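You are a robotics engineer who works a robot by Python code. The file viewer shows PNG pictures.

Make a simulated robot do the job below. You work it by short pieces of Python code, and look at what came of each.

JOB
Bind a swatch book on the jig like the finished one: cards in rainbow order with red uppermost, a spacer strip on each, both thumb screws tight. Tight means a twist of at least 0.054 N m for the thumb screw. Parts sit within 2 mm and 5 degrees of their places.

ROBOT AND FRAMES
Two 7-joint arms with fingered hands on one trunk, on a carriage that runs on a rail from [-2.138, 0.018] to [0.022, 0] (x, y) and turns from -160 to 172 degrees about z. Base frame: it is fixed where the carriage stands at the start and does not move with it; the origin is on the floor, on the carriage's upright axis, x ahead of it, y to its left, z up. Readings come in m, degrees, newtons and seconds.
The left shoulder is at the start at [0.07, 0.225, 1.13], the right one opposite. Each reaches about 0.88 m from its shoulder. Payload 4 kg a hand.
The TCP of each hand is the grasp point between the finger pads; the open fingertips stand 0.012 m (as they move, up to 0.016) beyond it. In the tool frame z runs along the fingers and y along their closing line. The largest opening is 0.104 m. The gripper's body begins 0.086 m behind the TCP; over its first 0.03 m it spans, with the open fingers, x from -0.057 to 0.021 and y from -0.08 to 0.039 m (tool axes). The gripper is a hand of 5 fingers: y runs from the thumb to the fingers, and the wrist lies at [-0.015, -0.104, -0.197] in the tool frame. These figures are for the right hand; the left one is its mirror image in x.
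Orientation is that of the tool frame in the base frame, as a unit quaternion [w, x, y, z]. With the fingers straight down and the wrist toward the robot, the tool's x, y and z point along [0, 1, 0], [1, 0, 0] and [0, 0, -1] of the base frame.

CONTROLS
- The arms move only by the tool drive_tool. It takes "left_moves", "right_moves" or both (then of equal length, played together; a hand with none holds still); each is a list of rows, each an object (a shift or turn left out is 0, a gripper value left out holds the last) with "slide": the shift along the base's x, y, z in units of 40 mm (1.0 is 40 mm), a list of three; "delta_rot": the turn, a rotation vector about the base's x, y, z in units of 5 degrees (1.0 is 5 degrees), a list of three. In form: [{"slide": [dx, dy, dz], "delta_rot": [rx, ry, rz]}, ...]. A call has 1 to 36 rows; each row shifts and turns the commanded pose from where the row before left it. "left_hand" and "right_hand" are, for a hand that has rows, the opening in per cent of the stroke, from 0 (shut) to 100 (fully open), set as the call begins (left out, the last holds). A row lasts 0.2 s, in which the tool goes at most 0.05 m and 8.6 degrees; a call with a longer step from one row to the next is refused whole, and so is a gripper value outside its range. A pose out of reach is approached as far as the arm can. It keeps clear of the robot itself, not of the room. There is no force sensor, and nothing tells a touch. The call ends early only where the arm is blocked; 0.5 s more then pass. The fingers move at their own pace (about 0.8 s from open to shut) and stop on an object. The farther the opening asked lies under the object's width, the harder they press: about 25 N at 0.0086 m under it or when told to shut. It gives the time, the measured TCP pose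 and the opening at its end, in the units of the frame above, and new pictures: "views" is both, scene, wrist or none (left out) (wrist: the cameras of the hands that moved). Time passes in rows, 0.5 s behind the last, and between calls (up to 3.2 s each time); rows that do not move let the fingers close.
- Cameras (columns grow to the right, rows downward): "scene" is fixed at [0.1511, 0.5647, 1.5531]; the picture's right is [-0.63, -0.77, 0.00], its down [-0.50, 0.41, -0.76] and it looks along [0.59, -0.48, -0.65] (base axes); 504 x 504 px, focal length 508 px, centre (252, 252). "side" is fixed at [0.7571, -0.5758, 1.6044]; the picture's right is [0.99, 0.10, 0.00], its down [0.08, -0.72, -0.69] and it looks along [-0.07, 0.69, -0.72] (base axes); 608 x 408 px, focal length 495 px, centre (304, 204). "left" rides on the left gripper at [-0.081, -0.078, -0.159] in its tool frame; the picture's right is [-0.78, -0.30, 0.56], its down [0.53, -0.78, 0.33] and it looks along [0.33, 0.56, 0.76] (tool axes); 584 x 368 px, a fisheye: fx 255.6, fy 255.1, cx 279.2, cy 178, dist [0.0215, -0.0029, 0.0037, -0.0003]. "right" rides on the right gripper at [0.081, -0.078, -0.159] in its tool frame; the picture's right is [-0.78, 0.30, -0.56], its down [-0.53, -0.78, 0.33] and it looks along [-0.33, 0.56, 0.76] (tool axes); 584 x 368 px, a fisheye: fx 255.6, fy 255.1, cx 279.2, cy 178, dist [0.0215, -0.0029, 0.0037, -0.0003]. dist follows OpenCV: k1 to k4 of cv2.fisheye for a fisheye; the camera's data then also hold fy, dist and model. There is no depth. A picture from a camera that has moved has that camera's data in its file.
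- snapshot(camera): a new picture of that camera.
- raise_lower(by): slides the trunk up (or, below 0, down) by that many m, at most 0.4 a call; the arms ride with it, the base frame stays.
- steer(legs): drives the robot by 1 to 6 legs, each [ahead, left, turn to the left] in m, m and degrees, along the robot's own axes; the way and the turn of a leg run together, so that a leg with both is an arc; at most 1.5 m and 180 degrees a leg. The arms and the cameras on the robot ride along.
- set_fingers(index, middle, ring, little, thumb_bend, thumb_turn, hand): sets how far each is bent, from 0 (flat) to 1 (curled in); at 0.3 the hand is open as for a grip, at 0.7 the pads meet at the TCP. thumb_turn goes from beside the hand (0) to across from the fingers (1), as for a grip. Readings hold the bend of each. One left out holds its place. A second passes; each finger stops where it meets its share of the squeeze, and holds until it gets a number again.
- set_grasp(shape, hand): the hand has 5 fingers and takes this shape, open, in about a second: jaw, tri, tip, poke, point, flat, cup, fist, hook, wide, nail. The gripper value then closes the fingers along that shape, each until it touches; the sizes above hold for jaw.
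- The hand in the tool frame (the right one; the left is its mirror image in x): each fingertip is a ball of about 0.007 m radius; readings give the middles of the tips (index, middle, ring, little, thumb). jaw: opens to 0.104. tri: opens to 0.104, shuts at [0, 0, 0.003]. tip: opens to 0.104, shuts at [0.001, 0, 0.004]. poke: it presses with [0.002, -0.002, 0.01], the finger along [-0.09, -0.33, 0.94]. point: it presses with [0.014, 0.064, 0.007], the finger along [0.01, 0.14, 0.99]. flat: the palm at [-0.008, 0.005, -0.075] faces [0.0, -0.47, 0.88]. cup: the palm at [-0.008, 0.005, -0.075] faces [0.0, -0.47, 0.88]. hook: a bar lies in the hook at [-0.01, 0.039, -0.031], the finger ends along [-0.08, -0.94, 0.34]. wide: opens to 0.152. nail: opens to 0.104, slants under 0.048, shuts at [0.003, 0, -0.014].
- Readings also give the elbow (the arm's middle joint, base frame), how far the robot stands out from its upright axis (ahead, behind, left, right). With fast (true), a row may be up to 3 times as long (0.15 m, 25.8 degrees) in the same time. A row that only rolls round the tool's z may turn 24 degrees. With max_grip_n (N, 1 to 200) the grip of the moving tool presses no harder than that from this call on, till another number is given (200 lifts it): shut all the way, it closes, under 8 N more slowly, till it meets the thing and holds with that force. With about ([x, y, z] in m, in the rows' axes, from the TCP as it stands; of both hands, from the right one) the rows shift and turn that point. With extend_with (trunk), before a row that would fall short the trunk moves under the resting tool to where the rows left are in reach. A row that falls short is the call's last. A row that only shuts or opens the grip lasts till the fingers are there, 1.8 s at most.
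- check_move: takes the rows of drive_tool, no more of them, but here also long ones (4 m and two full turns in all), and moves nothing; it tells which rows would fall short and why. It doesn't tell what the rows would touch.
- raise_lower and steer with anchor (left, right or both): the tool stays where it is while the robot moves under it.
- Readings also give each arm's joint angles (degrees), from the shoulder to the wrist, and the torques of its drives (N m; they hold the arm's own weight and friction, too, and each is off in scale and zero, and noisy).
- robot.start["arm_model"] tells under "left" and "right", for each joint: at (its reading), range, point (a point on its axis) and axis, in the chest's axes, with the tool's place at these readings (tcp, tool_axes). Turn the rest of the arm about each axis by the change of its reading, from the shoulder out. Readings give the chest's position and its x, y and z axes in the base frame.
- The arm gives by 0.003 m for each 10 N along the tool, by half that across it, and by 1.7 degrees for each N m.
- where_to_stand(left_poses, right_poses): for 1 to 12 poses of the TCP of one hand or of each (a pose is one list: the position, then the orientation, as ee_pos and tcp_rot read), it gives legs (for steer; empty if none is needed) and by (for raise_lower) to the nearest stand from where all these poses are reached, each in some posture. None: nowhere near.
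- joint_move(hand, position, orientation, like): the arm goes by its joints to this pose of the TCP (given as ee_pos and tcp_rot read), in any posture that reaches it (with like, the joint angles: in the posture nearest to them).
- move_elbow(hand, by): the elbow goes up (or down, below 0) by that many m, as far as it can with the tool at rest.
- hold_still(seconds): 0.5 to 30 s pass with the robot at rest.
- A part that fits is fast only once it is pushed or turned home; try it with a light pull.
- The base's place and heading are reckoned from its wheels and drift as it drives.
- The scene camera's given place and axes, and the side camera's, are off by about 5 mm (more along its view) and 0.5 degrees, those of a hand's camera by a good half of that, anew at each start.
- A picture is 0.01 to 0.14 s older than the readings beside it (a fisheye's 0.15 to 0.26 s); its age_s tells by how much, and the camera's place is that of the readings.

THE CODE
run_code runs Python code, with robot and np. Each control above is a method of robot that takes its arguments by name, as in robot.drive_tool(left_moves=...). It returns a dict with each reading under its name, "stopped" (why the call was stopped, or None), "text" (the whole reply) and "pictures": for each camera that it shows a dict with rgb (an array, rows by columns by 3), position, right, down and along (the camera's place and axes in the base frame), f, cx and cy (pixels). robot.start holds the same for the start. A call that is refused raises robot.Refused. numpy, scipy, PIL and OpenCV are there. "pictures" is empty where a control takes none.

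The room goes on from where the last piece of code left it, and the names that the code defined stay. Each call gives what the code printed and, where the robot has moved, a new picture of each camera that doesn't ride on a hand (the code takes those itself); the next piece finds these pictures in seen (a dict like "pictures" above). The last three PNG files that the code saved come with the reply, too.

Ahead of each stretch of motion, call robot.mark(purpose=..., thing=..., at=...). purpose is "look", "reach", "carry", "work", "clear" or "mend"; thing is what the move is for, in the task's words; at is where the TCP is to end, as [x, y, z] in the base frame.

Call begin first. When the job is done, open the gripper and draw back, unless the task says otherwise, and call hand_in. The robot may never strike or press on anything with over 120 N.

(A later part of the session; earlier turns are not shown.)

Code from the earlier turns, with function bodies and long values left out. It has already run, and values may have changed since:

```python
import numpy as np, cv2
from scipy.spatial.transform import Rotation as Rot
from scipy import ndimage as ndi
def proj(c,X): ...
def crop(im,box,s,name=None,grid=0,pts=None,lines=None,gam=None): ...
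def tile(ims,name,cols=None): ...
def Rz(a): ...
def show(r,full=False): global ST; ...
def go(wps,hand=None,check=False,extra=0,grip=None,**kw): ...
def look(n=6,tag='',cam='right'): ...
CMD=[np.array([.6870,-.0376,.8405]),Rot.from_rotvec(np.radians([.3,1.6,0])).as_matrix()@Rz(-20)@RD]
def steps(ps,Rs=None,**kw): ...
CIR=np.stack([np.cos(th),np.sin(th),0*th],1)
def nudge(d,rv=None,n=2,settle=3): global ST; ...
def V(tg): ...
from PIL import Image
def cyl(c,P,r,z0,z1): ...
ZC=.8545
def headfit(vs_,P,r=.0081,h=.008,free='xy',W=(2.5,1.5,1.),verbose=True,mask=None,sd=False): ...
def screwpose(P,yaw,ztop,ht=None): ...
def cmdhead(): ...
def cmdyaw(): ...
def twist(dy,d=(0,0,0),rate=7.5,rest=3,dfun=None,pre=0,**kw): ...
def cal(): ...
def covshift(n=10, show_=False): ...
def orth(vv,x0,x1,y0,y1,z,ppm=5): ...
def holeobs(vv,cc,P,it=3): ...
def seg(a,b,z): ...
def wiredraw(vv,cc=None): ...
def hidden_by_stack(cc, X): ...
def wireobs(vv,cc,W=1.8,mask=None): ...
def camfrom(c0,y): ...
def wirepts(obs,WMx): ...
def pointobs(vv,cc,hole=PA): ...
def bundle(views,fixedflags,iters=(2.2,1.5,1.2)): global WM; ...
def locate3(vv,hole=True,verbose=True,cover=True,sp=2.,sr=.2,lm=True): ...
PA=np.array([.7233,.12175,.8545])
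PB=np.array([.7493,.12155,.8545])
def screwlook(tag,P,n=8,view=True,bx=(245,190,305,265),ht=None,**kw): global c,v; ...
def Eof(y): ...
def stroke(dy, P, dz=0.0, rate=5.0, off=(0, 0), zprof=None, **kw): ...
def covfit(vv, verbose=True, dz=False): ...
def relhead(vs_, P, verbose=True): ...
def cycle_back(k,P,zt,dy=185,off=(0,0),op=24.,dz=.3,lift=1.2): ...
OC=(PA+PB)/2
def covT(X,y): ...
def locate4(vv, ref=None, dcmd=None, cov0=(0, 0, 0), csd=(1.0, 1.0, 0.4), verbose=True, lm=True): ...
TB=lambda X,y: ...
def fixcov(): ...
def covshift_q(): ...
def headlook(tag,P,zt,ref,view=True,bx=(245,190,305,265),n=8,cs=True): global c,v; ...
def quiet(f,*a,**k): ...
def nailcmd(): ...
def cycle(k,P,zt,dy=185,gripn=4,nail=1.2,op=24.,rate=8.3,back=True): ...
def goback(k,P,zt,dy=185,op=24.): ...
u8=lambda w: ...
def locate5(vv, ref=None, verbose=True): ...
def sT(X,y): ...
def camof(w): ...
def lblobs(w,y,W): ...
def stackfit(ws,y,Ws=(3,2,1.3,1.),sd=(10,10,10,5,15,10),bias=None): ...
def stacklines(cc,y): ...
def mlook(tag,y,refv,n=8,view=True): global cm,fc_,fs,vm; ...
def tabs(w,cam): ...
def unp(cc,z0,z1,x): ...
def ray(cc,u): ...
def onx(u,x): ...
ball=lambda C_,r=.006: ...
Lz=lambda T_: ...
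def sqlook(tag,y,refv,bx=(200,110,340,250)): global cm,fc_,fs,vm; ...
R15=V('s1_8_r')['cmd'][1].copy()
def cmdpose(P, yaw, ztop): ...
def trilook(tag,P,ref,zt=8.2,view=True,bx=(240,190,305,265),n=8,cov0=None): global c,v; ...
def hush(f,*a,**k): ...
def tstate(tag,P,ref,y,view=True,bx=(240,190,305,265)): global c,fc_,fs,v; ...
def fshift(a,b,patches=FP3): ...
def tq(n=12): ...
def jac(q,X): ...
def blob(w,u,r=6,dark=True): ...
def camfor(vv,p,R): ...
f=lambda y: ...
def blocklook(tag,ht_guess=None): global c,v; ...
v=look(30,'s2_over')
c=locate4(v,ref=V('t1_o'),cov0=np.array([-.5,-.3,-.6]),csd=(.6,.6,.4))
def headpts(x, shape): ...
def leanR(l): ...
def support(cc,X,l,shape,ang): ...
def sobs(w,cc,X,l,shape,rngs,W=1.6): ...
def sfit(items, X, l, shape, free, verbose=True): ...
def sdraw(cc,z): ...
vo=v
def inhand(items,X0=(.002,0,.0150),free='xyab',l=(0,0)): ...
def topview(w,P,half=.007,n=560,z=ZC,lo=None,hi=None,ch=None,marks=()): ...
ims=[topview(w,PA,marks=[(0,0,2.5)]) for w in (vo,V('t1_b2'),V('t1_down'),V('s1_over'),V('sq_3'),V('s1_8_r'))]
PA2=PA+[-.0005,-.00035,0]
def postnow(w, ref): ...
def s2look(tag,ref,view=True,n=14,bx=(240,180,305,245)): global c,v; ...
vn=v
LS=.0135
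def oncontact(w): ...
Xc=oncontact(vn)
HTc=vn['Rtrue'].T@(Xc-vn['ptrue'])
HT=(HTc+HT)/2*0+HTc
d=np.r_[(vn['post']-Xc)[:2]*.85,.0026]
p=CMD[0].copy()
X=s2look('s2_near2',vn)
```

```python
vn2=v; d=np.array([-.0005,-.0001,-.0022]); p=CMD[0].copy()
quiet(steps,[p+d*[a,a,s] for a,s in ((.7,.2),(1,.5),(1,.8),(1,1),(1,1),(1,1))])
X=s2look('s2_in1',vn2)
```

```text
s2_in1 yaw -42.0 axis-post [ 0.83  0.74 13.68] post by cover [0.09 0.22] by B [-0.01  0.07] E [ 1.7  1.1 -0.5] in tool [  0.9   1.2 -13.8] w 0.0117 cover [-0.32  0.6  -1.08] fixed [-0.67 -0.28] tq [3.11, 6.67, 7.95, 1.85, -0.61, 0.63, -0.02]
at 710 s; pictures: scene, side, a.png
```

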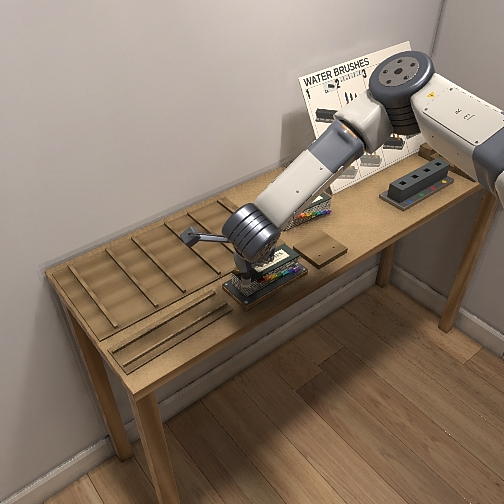

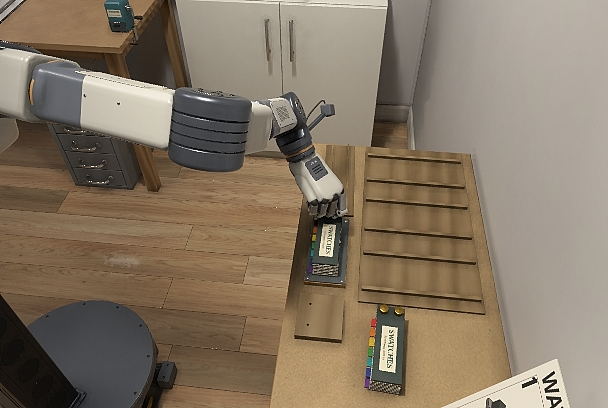

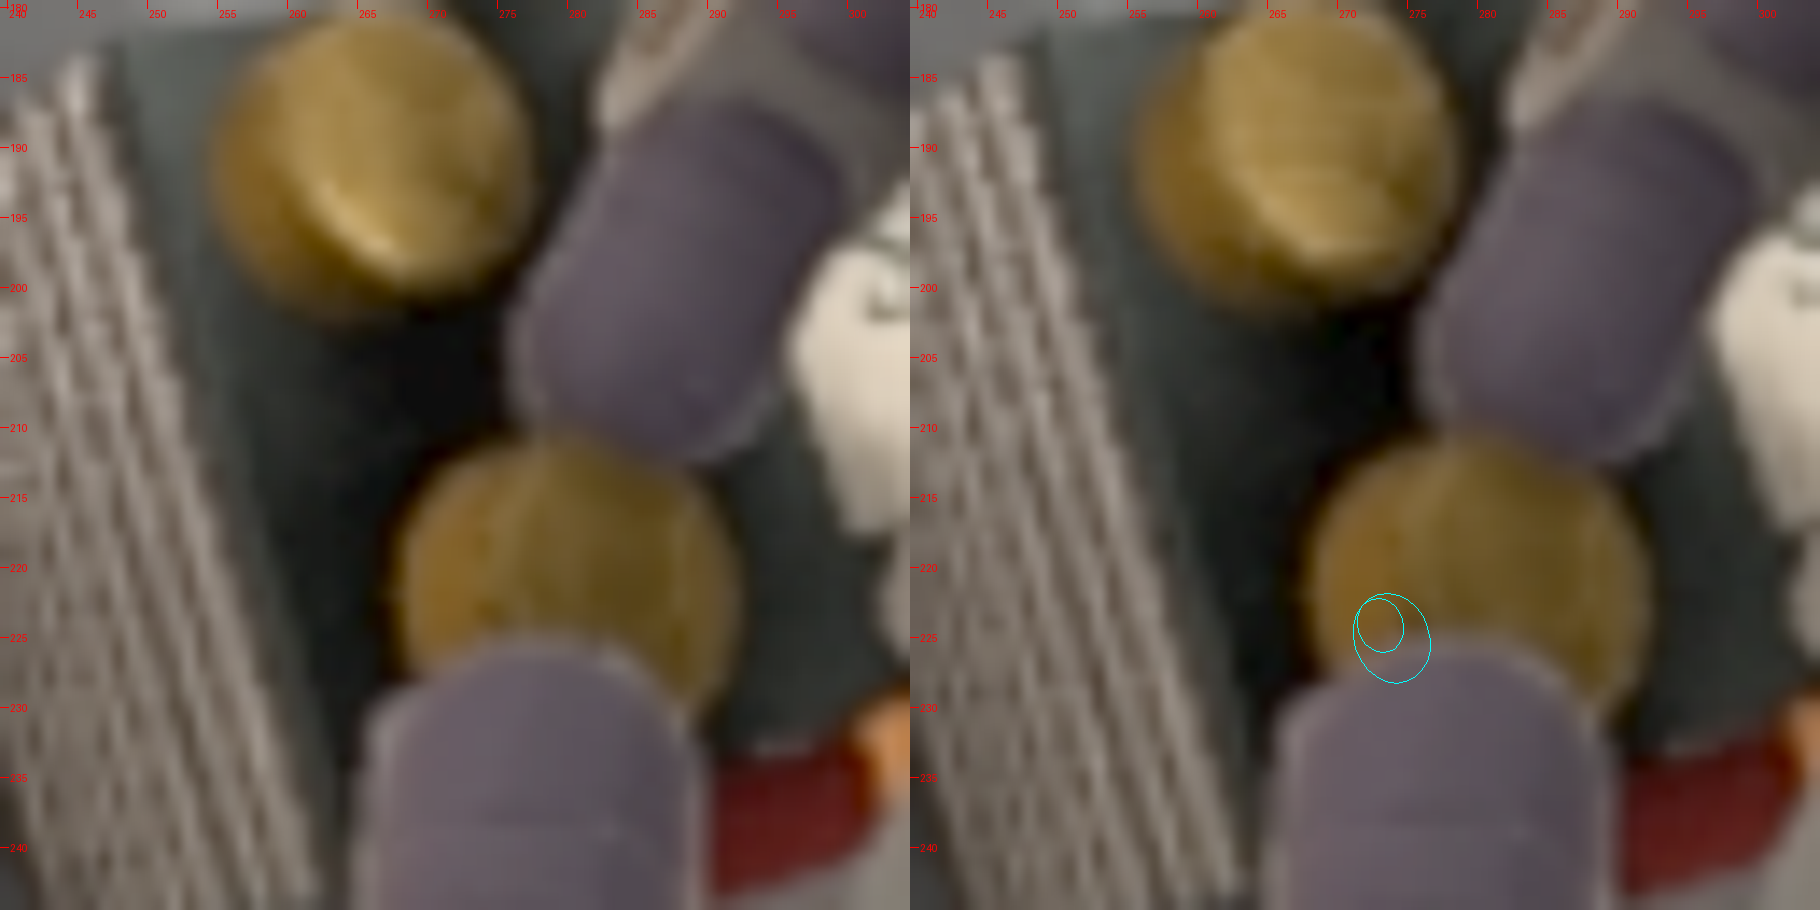

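```python
vi=v; d=np.array([-.0007,-.0006,0]); p=CMD[0].copy()
quiet(steps,[p+d*a+[0,0,z] for a,z in ((.3,.0009),(1,.0009),(1,.0004),(1,0),(1,0),(1,0))])
X=s2look('s2_in2',vi)
```

```text
s2_in2 yaw -42.0 axis-post [ 0.72 -0.68 12.86] post by cover [-0.03  0.22] by B [0.11 0.19] E [ 2.3  0.4 -1.4] in tool [  0.9   1.3 -13.8] w 0.0113 cover [-0.44  0.59 -1.15] fixed None tq [2.96, 6.31, 9.02, 1.91, -0.75, 0.69, 0.02]
at 712 s; pictures: scene, side, a.png
```

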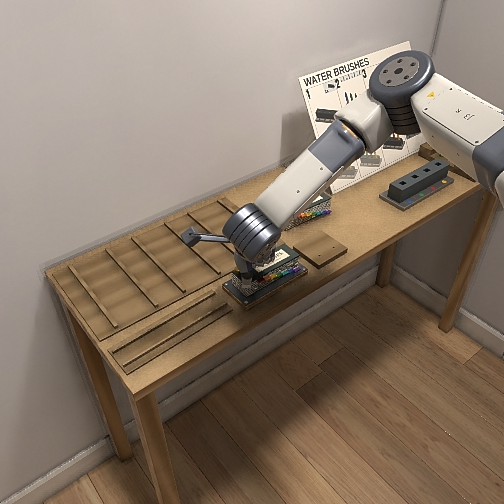

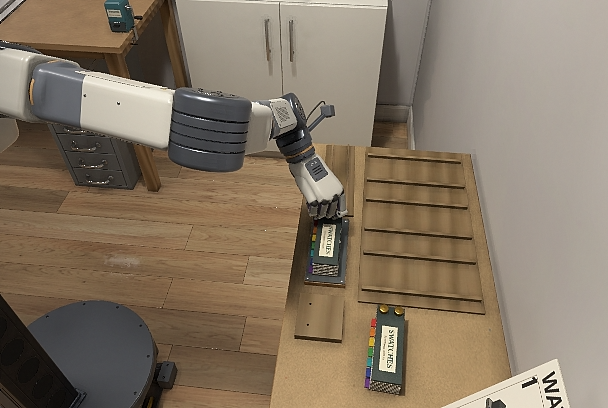

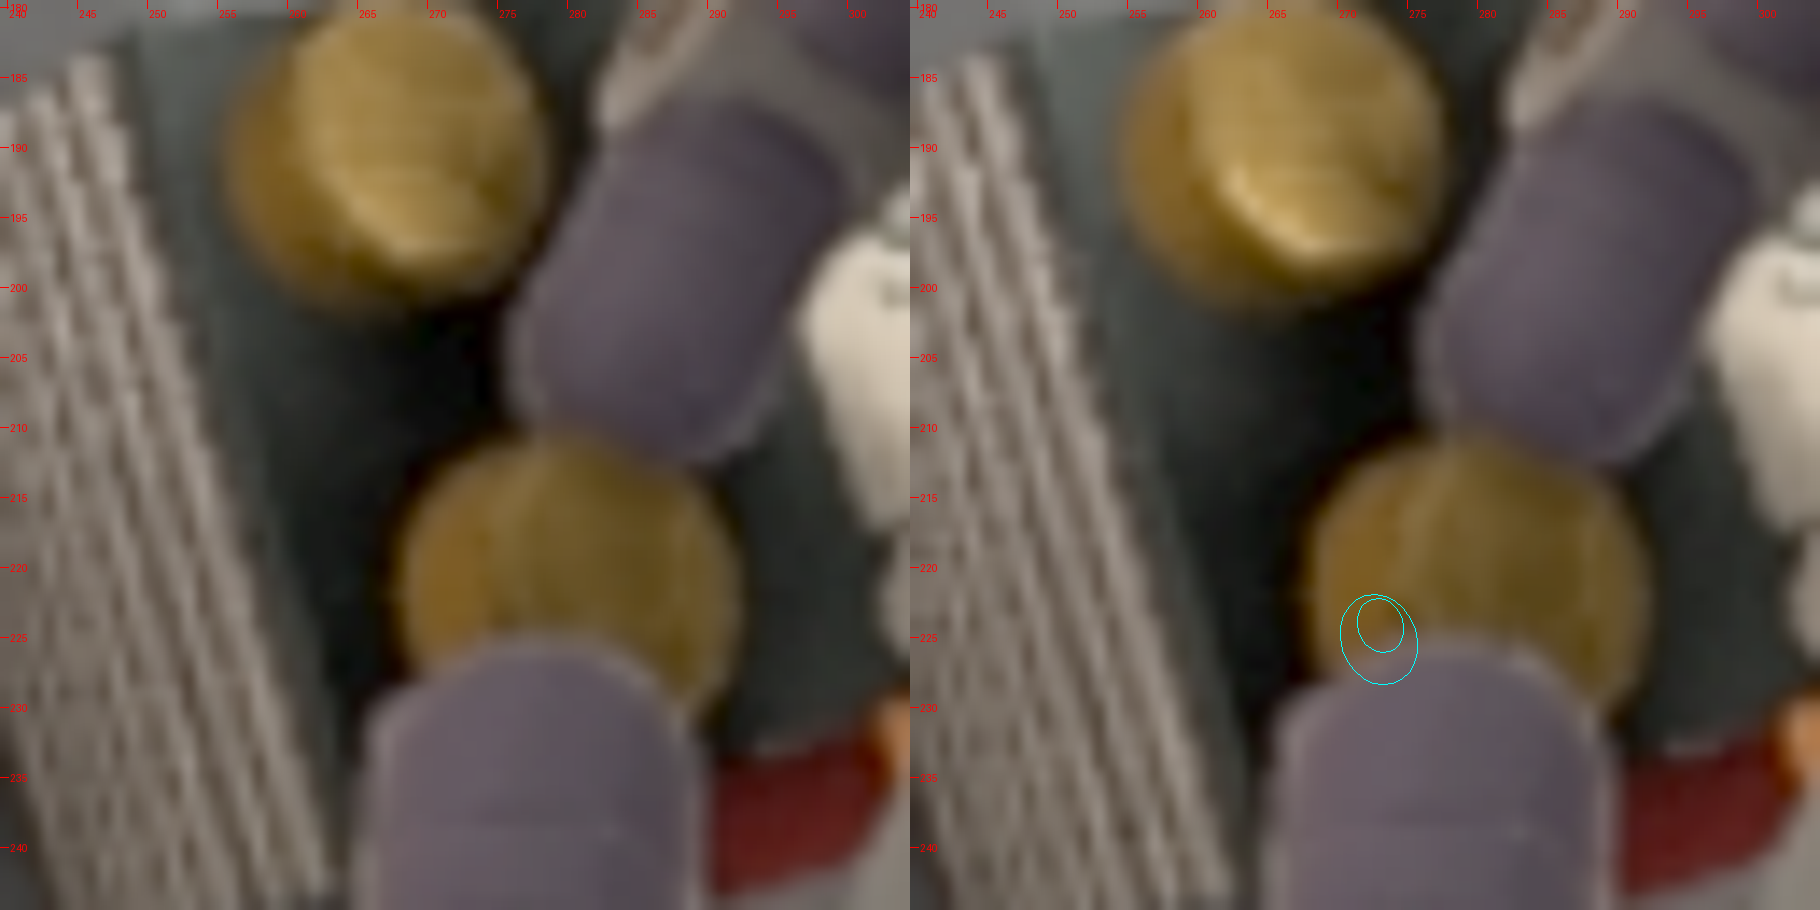

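```python
vi=v; d=np.array([-.0002,.0002,-.0021]); p=CMD[0].copy()
quiet(steps,[p+d*a for a in (.35,.7,1,1,1,1)])
X=s2look('s2_in3',vi)
```

```text
s2_in3 yaw -42.0 axis-post [ 0.16 -0.24 11.33] post by cover [-0.19  0.36] by B [0.02 0.27] E [ 1.8  0.7 -0.8] in tool [  0.9   1.1 -13.8] w 0.0113 cover [-0.6   0.7  -1.28] fixed None tq [2.79, 6.69, 9.28, 1.24, -0.75, 0.58, 0.01]
at 714 s; pictures: scene, side, a.png
```

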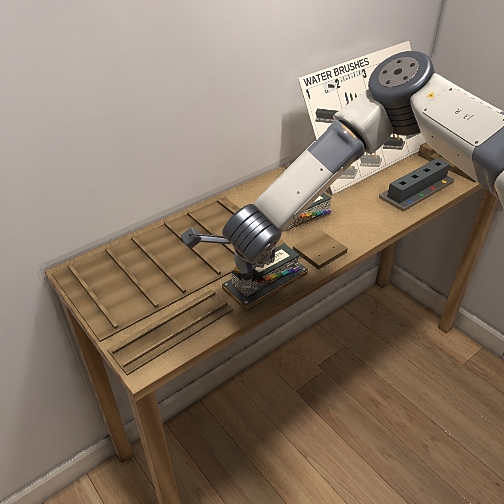

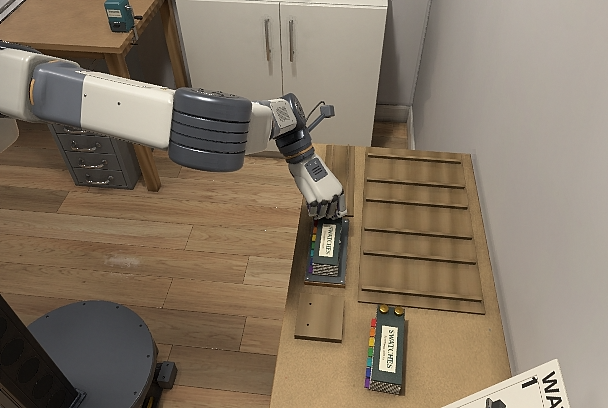

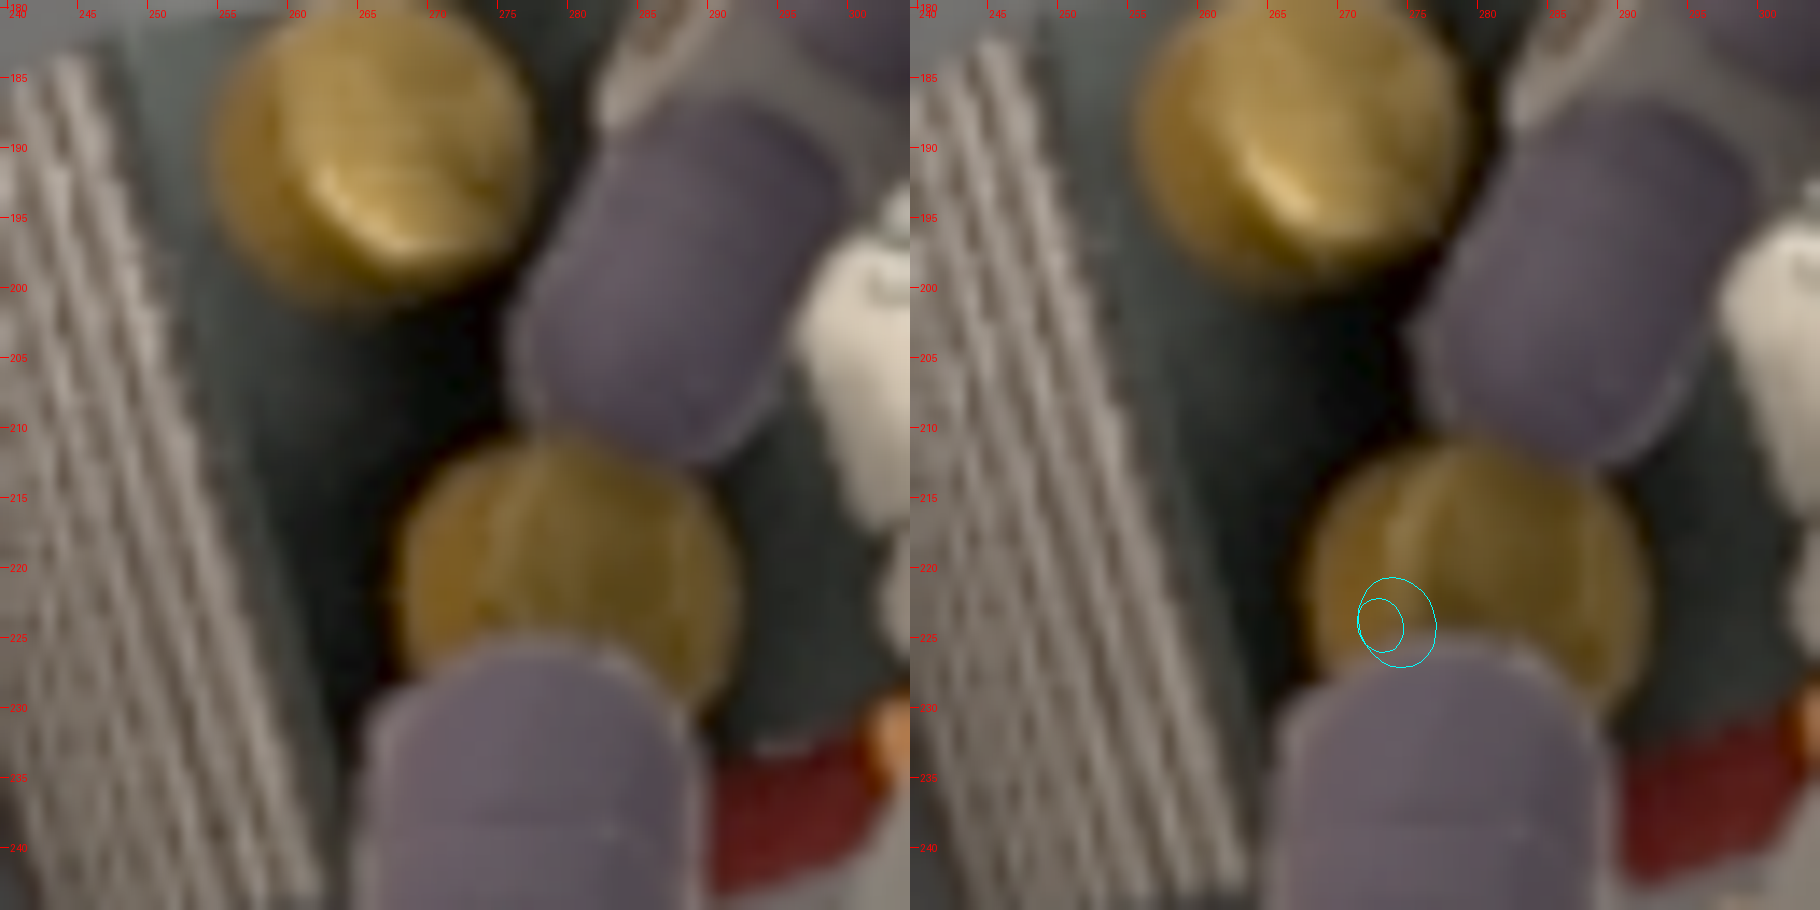

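```python
robot.mark(purpose='work',thing='second thumb screw',at=[float(PA[0]),float(PA[1]),.851])
OFF2=(-.4,-.1); vi=v
quiet(stroke,-90,PA,dz=-1.5,rate=5.,off=OFF2,zprof=lambda s:min(1,s*4))
def s2state(tag,ref,view=True,bx=(245,190,310,255),zt=10.8):
    global v,c
    v=look(12,tag); v['cmd']=(CMD[0].copy(),CMD[1].copy()); fc=fixcov()
    c=locate4(v,ref=ref,cov0=np.array([-.4,-.1,-.9]),csd=(.6,.6,.5),verbose=False); X=v['ptrue']+v['Rtrue']@HT
    x=headfit([v],X,r=.008,h=.0078,free='xy',verbose=False); t=v['Rtrue'].T@(x[:3]-v['ptrue']); v['head']=x[:3]
    print(tag,'yaw %.1f'%cmdyaw(),'HT-PA',((X-PA)*1e3).round(2),'head-PA',((x[:3]-PA)*1e3).round(2),'E',((X-cmdhead())*1e3).round(1),'in tool',(t*1e3).round(1),'w',ST['right_width'],'cover',v['cov'][:3].round(2),'fixed',None if fc is None else fc[:2].round(2),'tq',ST['right_joint torques'])
    if view: tile([crop(u8(v),bx,14,grid=5,gam=.6),crop(u8(v),bx,14,grid=5,gam=.6,lines=cyl(c,x,.008,x[2]-.0078,x[2])+cyl(c,PB+[0,0,.0082],.008,ZC+.0004,ZC+.0082))],'a.png')
    return x
x=s2state('s2_e1',vi)
```

```text
s2_e1 yaw -132.0 HT-PA [-0.43 -0.55 10.93] head-PA [-0.9  -0.48 10.93] E [0.9 0.6 0.3] in tool [  0.7   1.5 -13.8] w 0.0118 cover [-0.25 -0.61 -0.6 ] fixed [-1.24 -0.06] tq [5.93, 6.9, 7.06, 1.58, 0.04, 0.49, -0.04]
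at 718 s; pictures: scene, side, a.png
```

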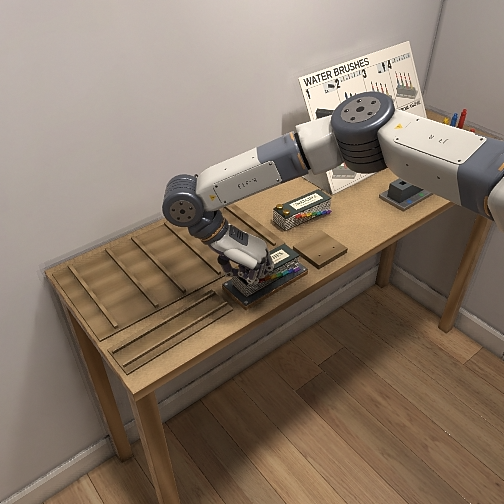

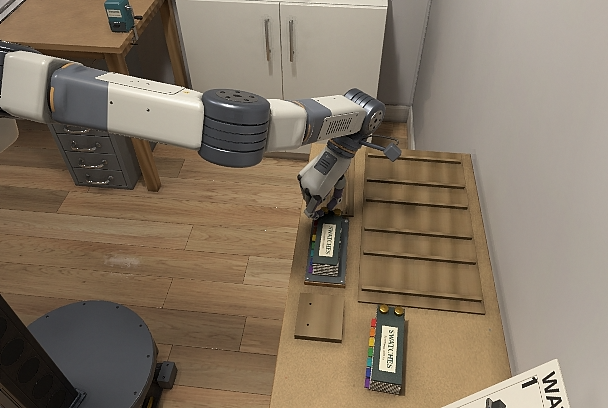

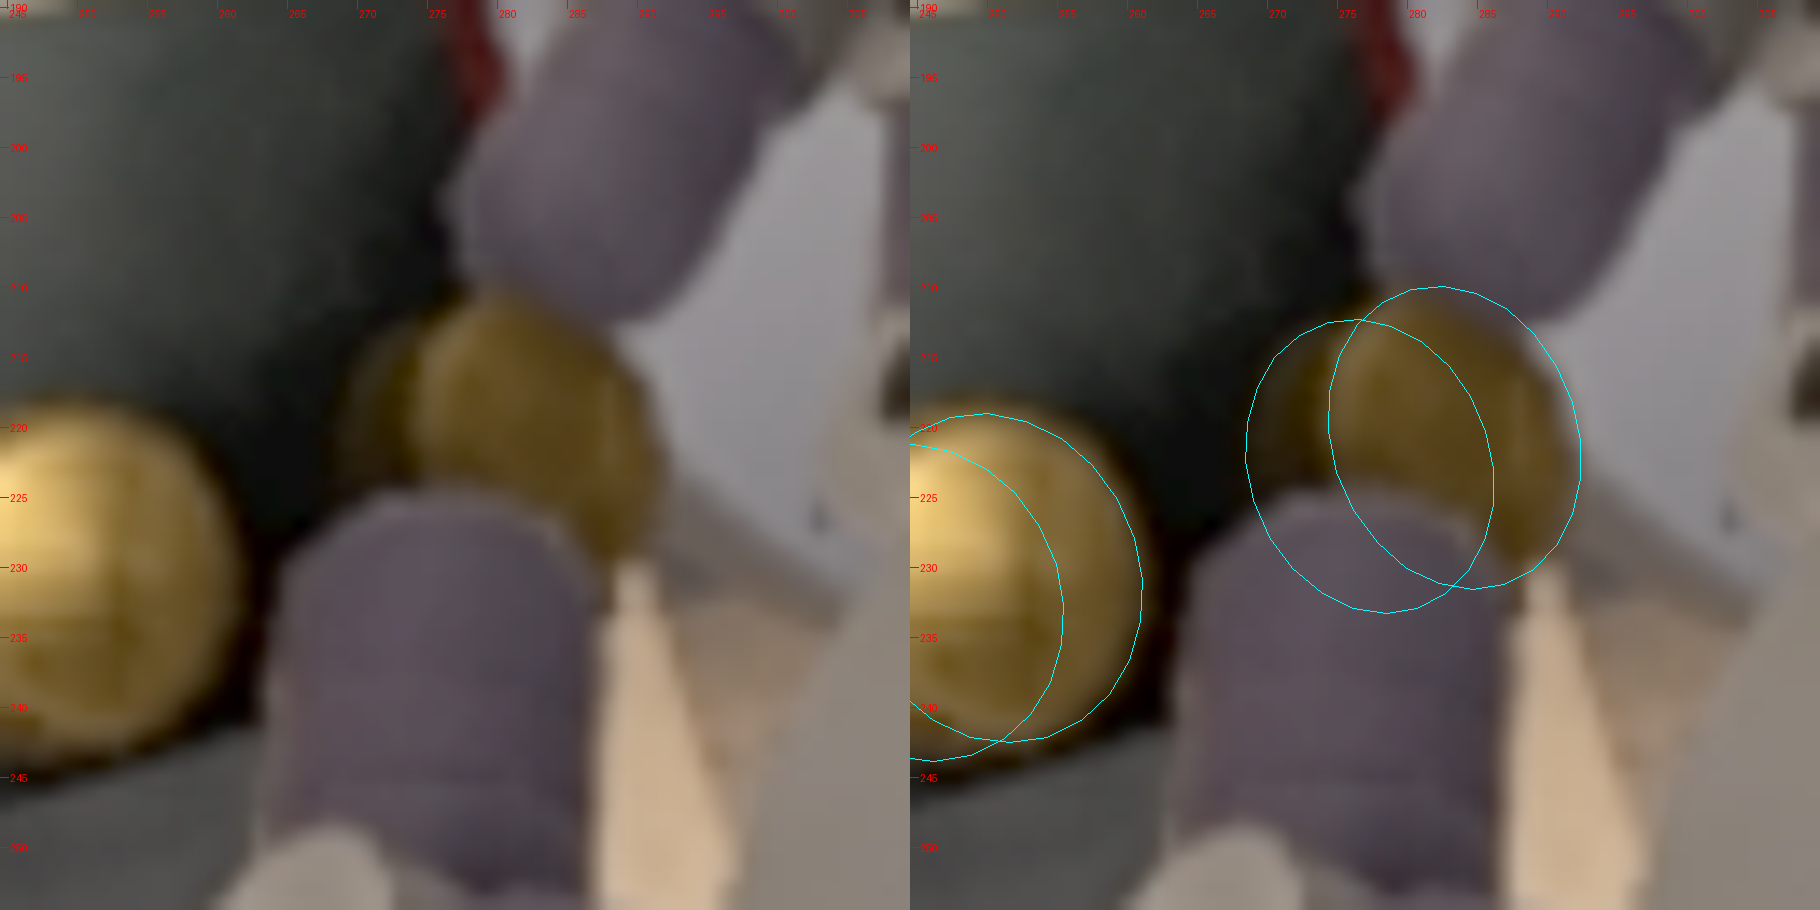

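```python
ve=v; p=CMD[0].copy()
quiet(steps,[p+[0,0,z] for z in (.0008,.0013)]); quiet(steps,[p+[0,0,.0016]]*4,right_hand=22.)
x=s2state('s2_o1',ve); vo1=v
def reach(yaw0,yaw1,z=.871):
    ps=[];Rs=[]
    for y in np.r_[np.linspace(cmdyaw(),yaw0,int(abs(yaw0-cmdyaw())/12)+2)[1:],np.linspace(yaw0,yaw1,int(abs(yaw1-yaw0)/12)+2)[1:]]: ps.append(np.r_[PA[:2],z]); Rs.append(Rz(y-15.1)@R15)
    rows=[]; p=CMD[0].copy(); R=CMD[1]
    for q,Rn in zip(ps,Rs): rows.append({'slide':[float(a) for a in (q-p)/.04],'delta_rot':[float(a) for a in np.degrees(Rot.from_matrix(Rn@R.T).as_rotvec())/5]}); p,R=q,Rn
    print(len(rows),robot.check_move(right_moves=rows)['text'][:400])
reach(30,-150); print(ST['right_joint angles'],ST["right joints allow a turn about the tool's z of"])
```

```text
s2_o1 yaw -132.0 HT-PA [-0.31 -0.67 11.69] head-PA [ 0.16 -0.38 11.69] E [ 1.   0.5 -0.5] in tool [  1.2   0.7 -13.8] w 0.0224 cover [-0.25 -0.71 -0.6 ] fixed [-1.24 -0.11] tq [6.78, 7.27, 7.52, 1.69, 0.01, 0.72, -0.08]
30 every row is in reach
right fingertips at the last pose, as now bent (base frame): [[0.708, 0.111, 0.884], [0.722, 0.132, 0.918], [0.717, 0.147, 0.927], [0.712, 0.158, 0.933], [0.741, 0.129, 0.886]]
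[53.0, 81.5, -76.5, 63.7, -79.6, 103.7, 6.5] [330.0, -300.0]
at 721 s; pictures: scene, side, a.png
```

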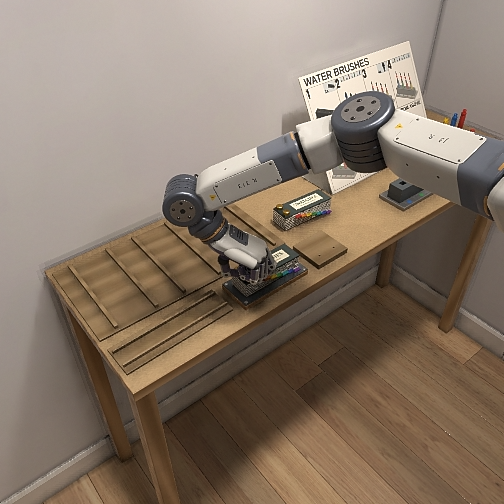

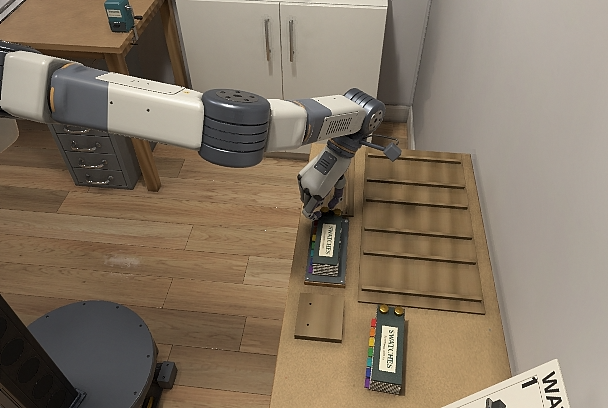

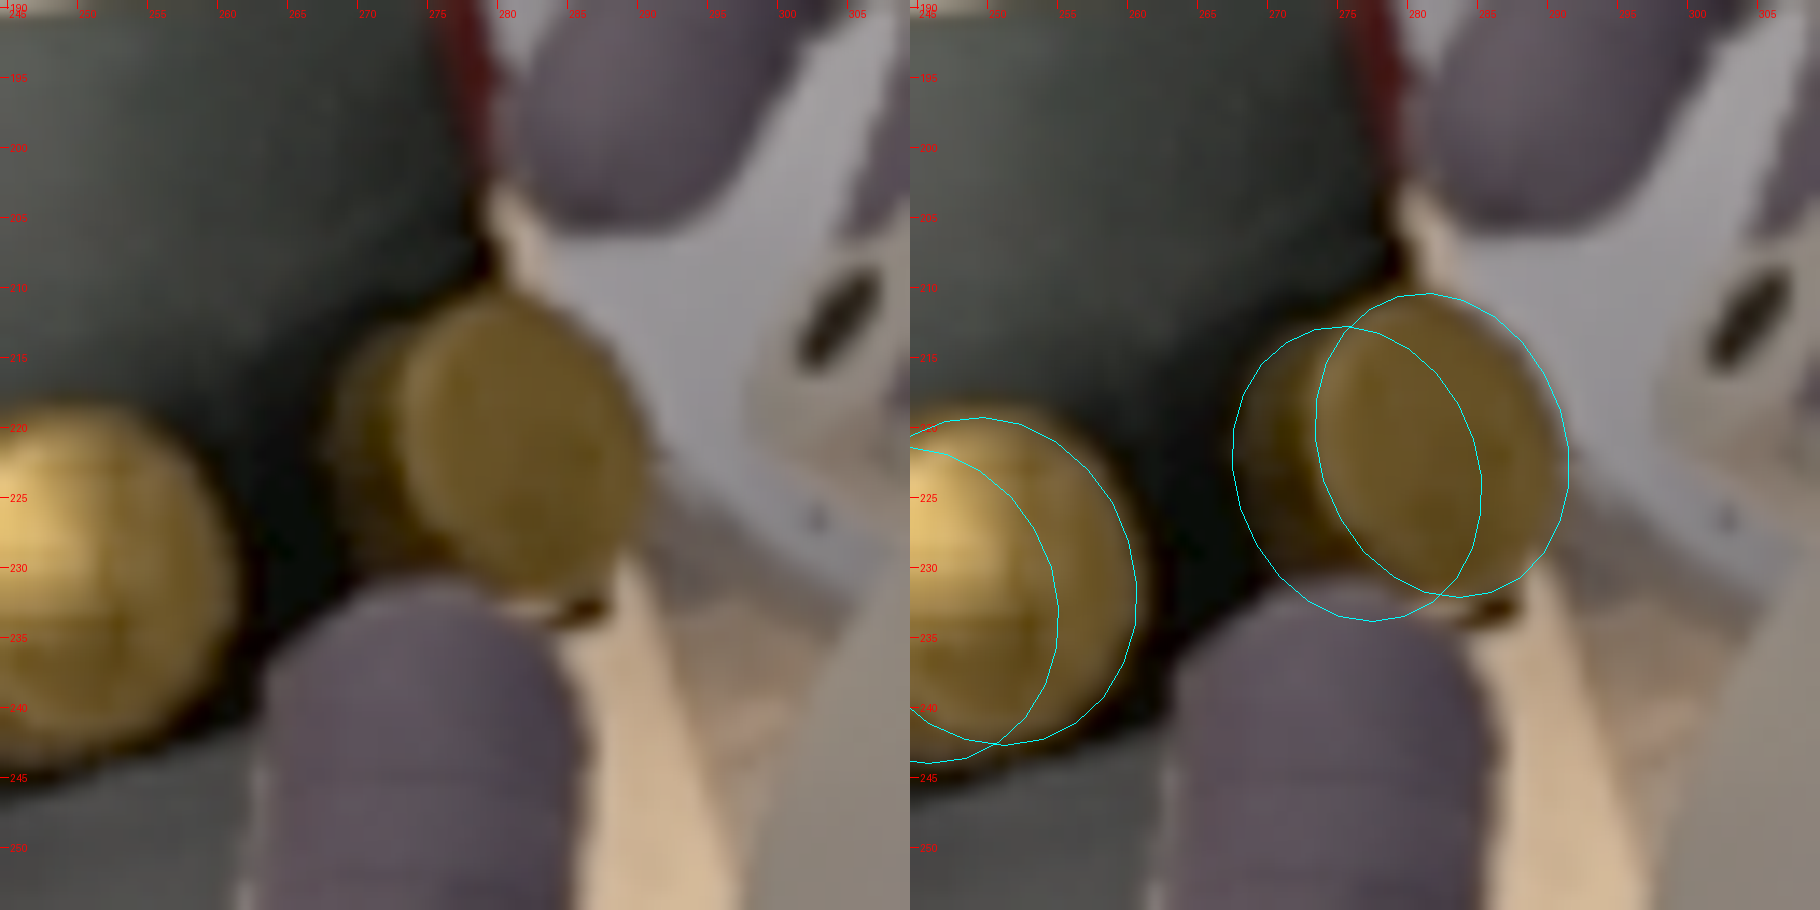

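```python
HT=np.array([0,.0028,.0066]); Y0=28.; PAo=PA+np.r_[OFF2,0]/1e3
ph,Rh=cmdpose(PAo,Y0,ZC+.0108+.0018+.007); pu,Ru=cmdpose(PAo,-108,ZC+.0108+.017)
robot.mark(purpose='reach',thing='second thumb screw',at=[float(a) for a in ph])
go([(CMD[0]+[0,0,.012],CMD[1]),(pu,Ru)],vmax=.015)
r=robot.set_grasp(shape='tri',hand='right'); hush(show,r)
dz=(ph[2]-CMD[0][2])*1e3
quiet(stroke,Y0-cmdyaw(),PA,dz=dz,rate=8.3,off=OFF2,zprof=lambda s:np.clip((s-.6)/.4,0,1),right_hand=22.,max_grip_n=30)
print(ST['right_joint angles'])
v=look(14,'t2_hover'); v['cmd']=(CMD[0].copy(),CMD[1].copy()); fc=fixcov(); print(fc)
c=locate4(v,ref=V('t1_hover'),cov0=np.array([-.4,-.1,-.9]),csd=(.6,.6,.5)); X=v['ptrue']+v['Rtrue']@HT; print('E',((X-cmdhead())*1e3).round(1),'HT-PA',((X-PA)*1e3).round(2))
x=headfit([v],PA+[0,0,.0108],r=.008,h=.0078,free='xy'); xb=headfit([v],PB+[0,0,.0082],r=.008,h=.0078,free='xy')
x2=headfit([vo1,v],x[:3],r=.008,h=.0078,free='xyz',W=(3,2,1.2,1)); xb2=headfit([vo1,v],xb[:3],r=.008,h=.0078,free='xyz',W=(3,2,1.2,1)); print('A',((x2[:3]-PA)*1e3).round(2),'B',((xb2[:3]-PB)*1e3).round(2))
bx=(235,180,305,255); tile([crop(u8(v),bx,13,grid=5,gam=.6),crop(u8(v),bx,13,grid=5,gam=.6,lines=cyl(c,x2,.008,x2[2]-.0078,x2[2])+cyl(c,xb2,.008,xb2[2]-.0078,xb2[2]))],'a.png')
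```

```text
t 722.7 stopped None tcp [0.7225, 0.1227, 0.8876] rotv [  -0.19   -0.   -107.72] w 0.0224 nail
  q [55.9, 85.1, -74.7, 75.8, -92.7, 108.0, -7.4] elbow [0.5925, -0.0385, 1.1882] chest [0.0216, -0.0013, 1.2108] base [0.0221, -0.0005, 74.9]
  bend [0.71, 0.93, 0.95, 0.96, 0.5, 1.0] tips [[0.0022, 0.0185, -0.0129], [-0.0088, -0.0043, -0.0469], [-0.0247, -0.0066, -0.0565], [-0.0372, -0.008, -0.0625], [0.0037, -0.0192, -0.0154]]
  tq [6.19, 6.72, 9.06, 1.92, -0.1, 0.79, 0.07]
  rows 7 err mm [ 0.9  0.9 -1.3] deg [-0.01 -0.03  0.26]
[50.4, 114.5, -91.3, 112.0, -141.3, 31.6, -94.9]
[-1.24  -0.015  0.   ]
t2_hover true [0.7207 0.1195 0.8796] sd [0.54 0.63 0.56] cover [-0.74 -0.2  -0.69] edges 107 pts 3
E [ 1.7 -0.3 -1.1] HT-PA [-0.14 -0.88 18.53]
head [723.54 121.51 865.3    8.     7.8 ] n [64] rms 0.20
head [749.71 122.61 862.7    8.     7.8 ] n [13] rms 0.28
head [723.2  121.51 865.81   8.     7.8 ] n [50, 64] rms 0.31
head [749.28 121.26 863.25   8.     7.8 ] n [63, 8] rms 0.29
A [-0.1  -0.24 11.31] B [-0.02 -0.29  8.75]
at 728 s; pictures: scene, side, a.png
```

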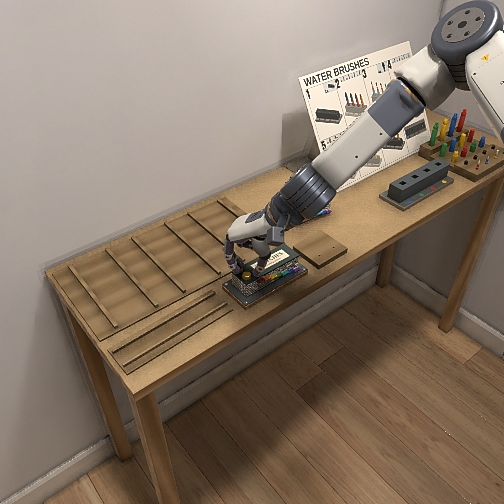

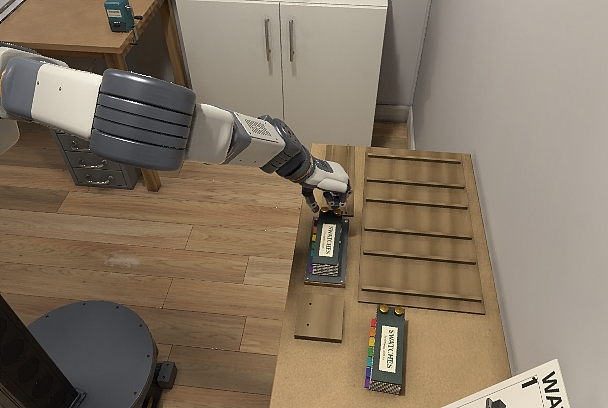

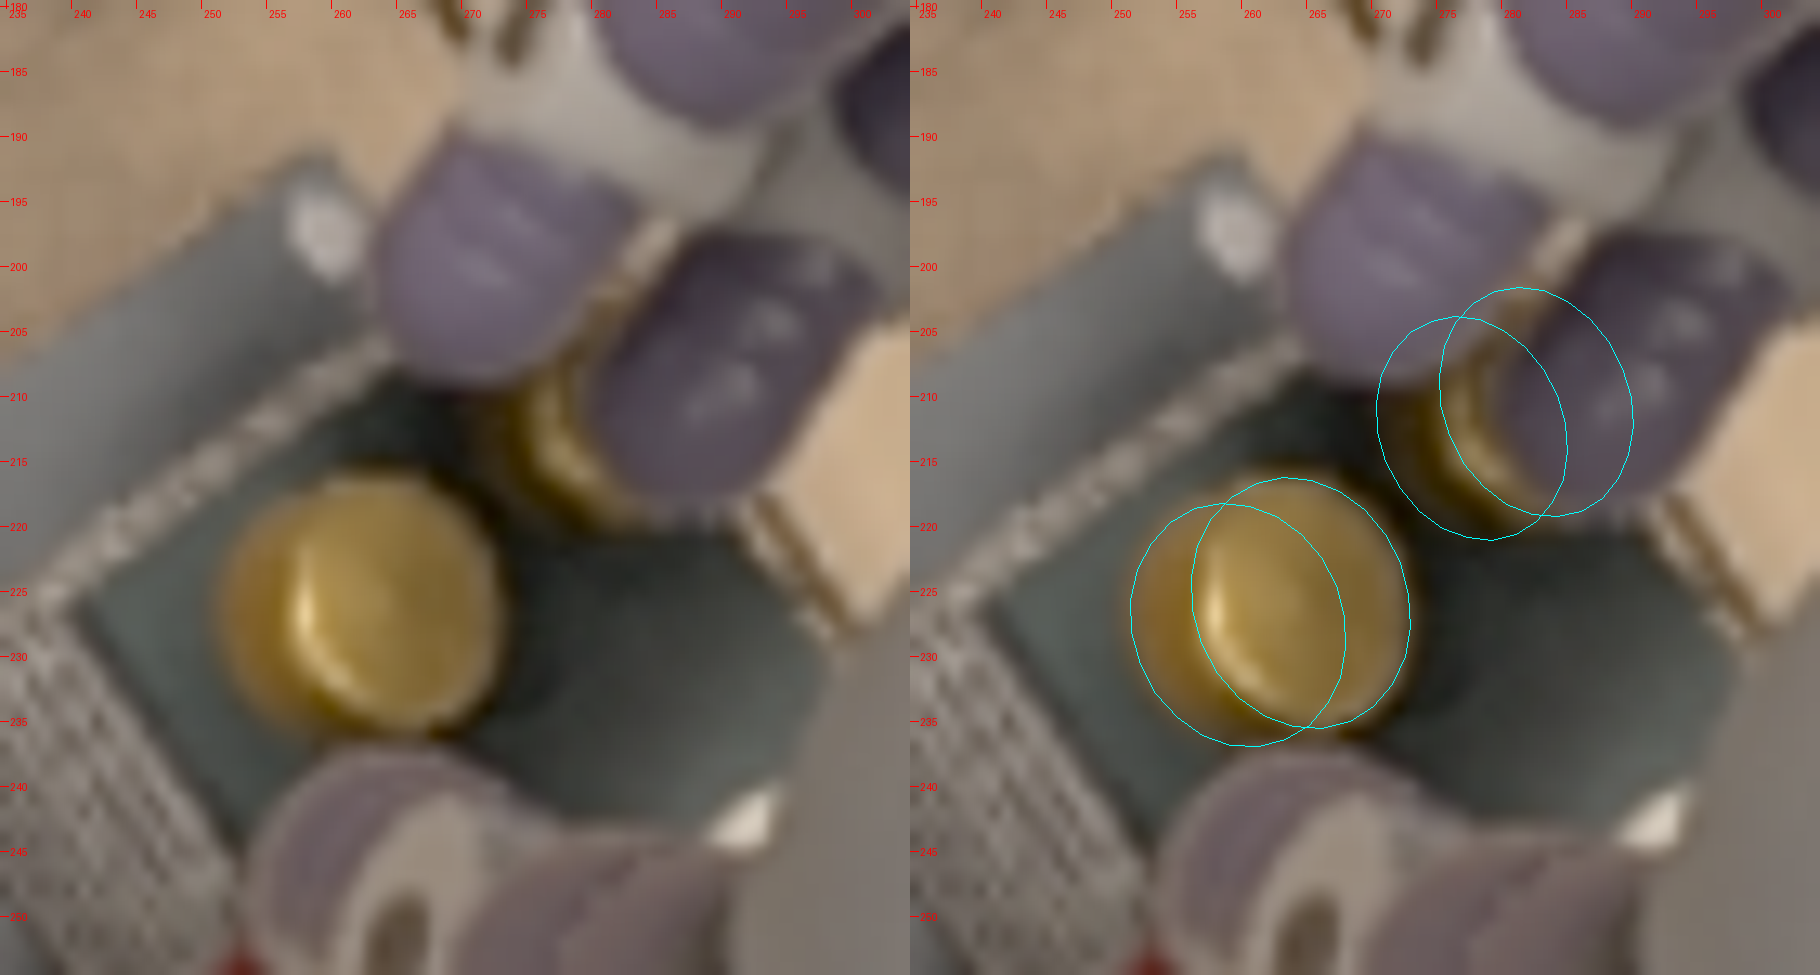

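```python
vh2=v; p=CMD[0].copy(); d=np.array([0,.0004,-.004])
quiet(steps,[p+d*a for a in (0,0,.3,.7,1,1,1,1)],right_hand=0.,max_grip_n=10)
def cstate(tag,ref,view=True,bx=(240,190,305,265),n=10):
    global v,c
    v=look(n,tag); v['cmd']=(CMD[0].copy(),CMD[1].copy()); fc=fixcov()
    c=locate4(v,ref=ref,cov0=np.array([-.5,-.1,-.8]),csd=(.7,.7,.7),verbose=False); X=v['ptrue']+v['Rtrue']@HT; v['X']=X
    T_=np.array(ST['right_fingertips'])[[0,1,4]]
    print(tag,'yaw %.0f'%cmdyaw(),'cone-PA',((X-PA)*1e3).round(2),'E',((X-cmdhead())*1e3).round(1),'w',ST['right_width'],'cover',v['cov'][:3].round(2),'fixed',None if fc is None else fc[:2].round(2),'\n    tips',(T_*1e3).round(1).tolist(),'tq',ST['right_joint torques'],'q',ST['right_joint angles'])
    if view: tile([crop(u8(ref),bx,14,grid=5,gam=.6),crop(u8(v),bx,14,grid=5,gam=.6)],'a.png')
    return X
X=cstate('t2_closed',vh2)
```

```text
t2_closed yaw 28 cone-PA [ 0.74  0.   15.16] E [ 2.5  0.2 -0.4] w 0.0 cover [-0.49 -0.5  -0.32] fixed [-1.26 -0.06] 
    tips [[8.8, 2.3, 4.1], [-8.4, 2.1, 2.7], [0.2, -4.5, 1.7]] tq [-2.03, 7.47, 7.52, 1.19, -0.41, 0.18, -0.03] q [50.5, 114.0, -91.7, 111.7, -141.9, 31.6, -94.4]
at 731 s; pictures: scene, side, a.png
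```

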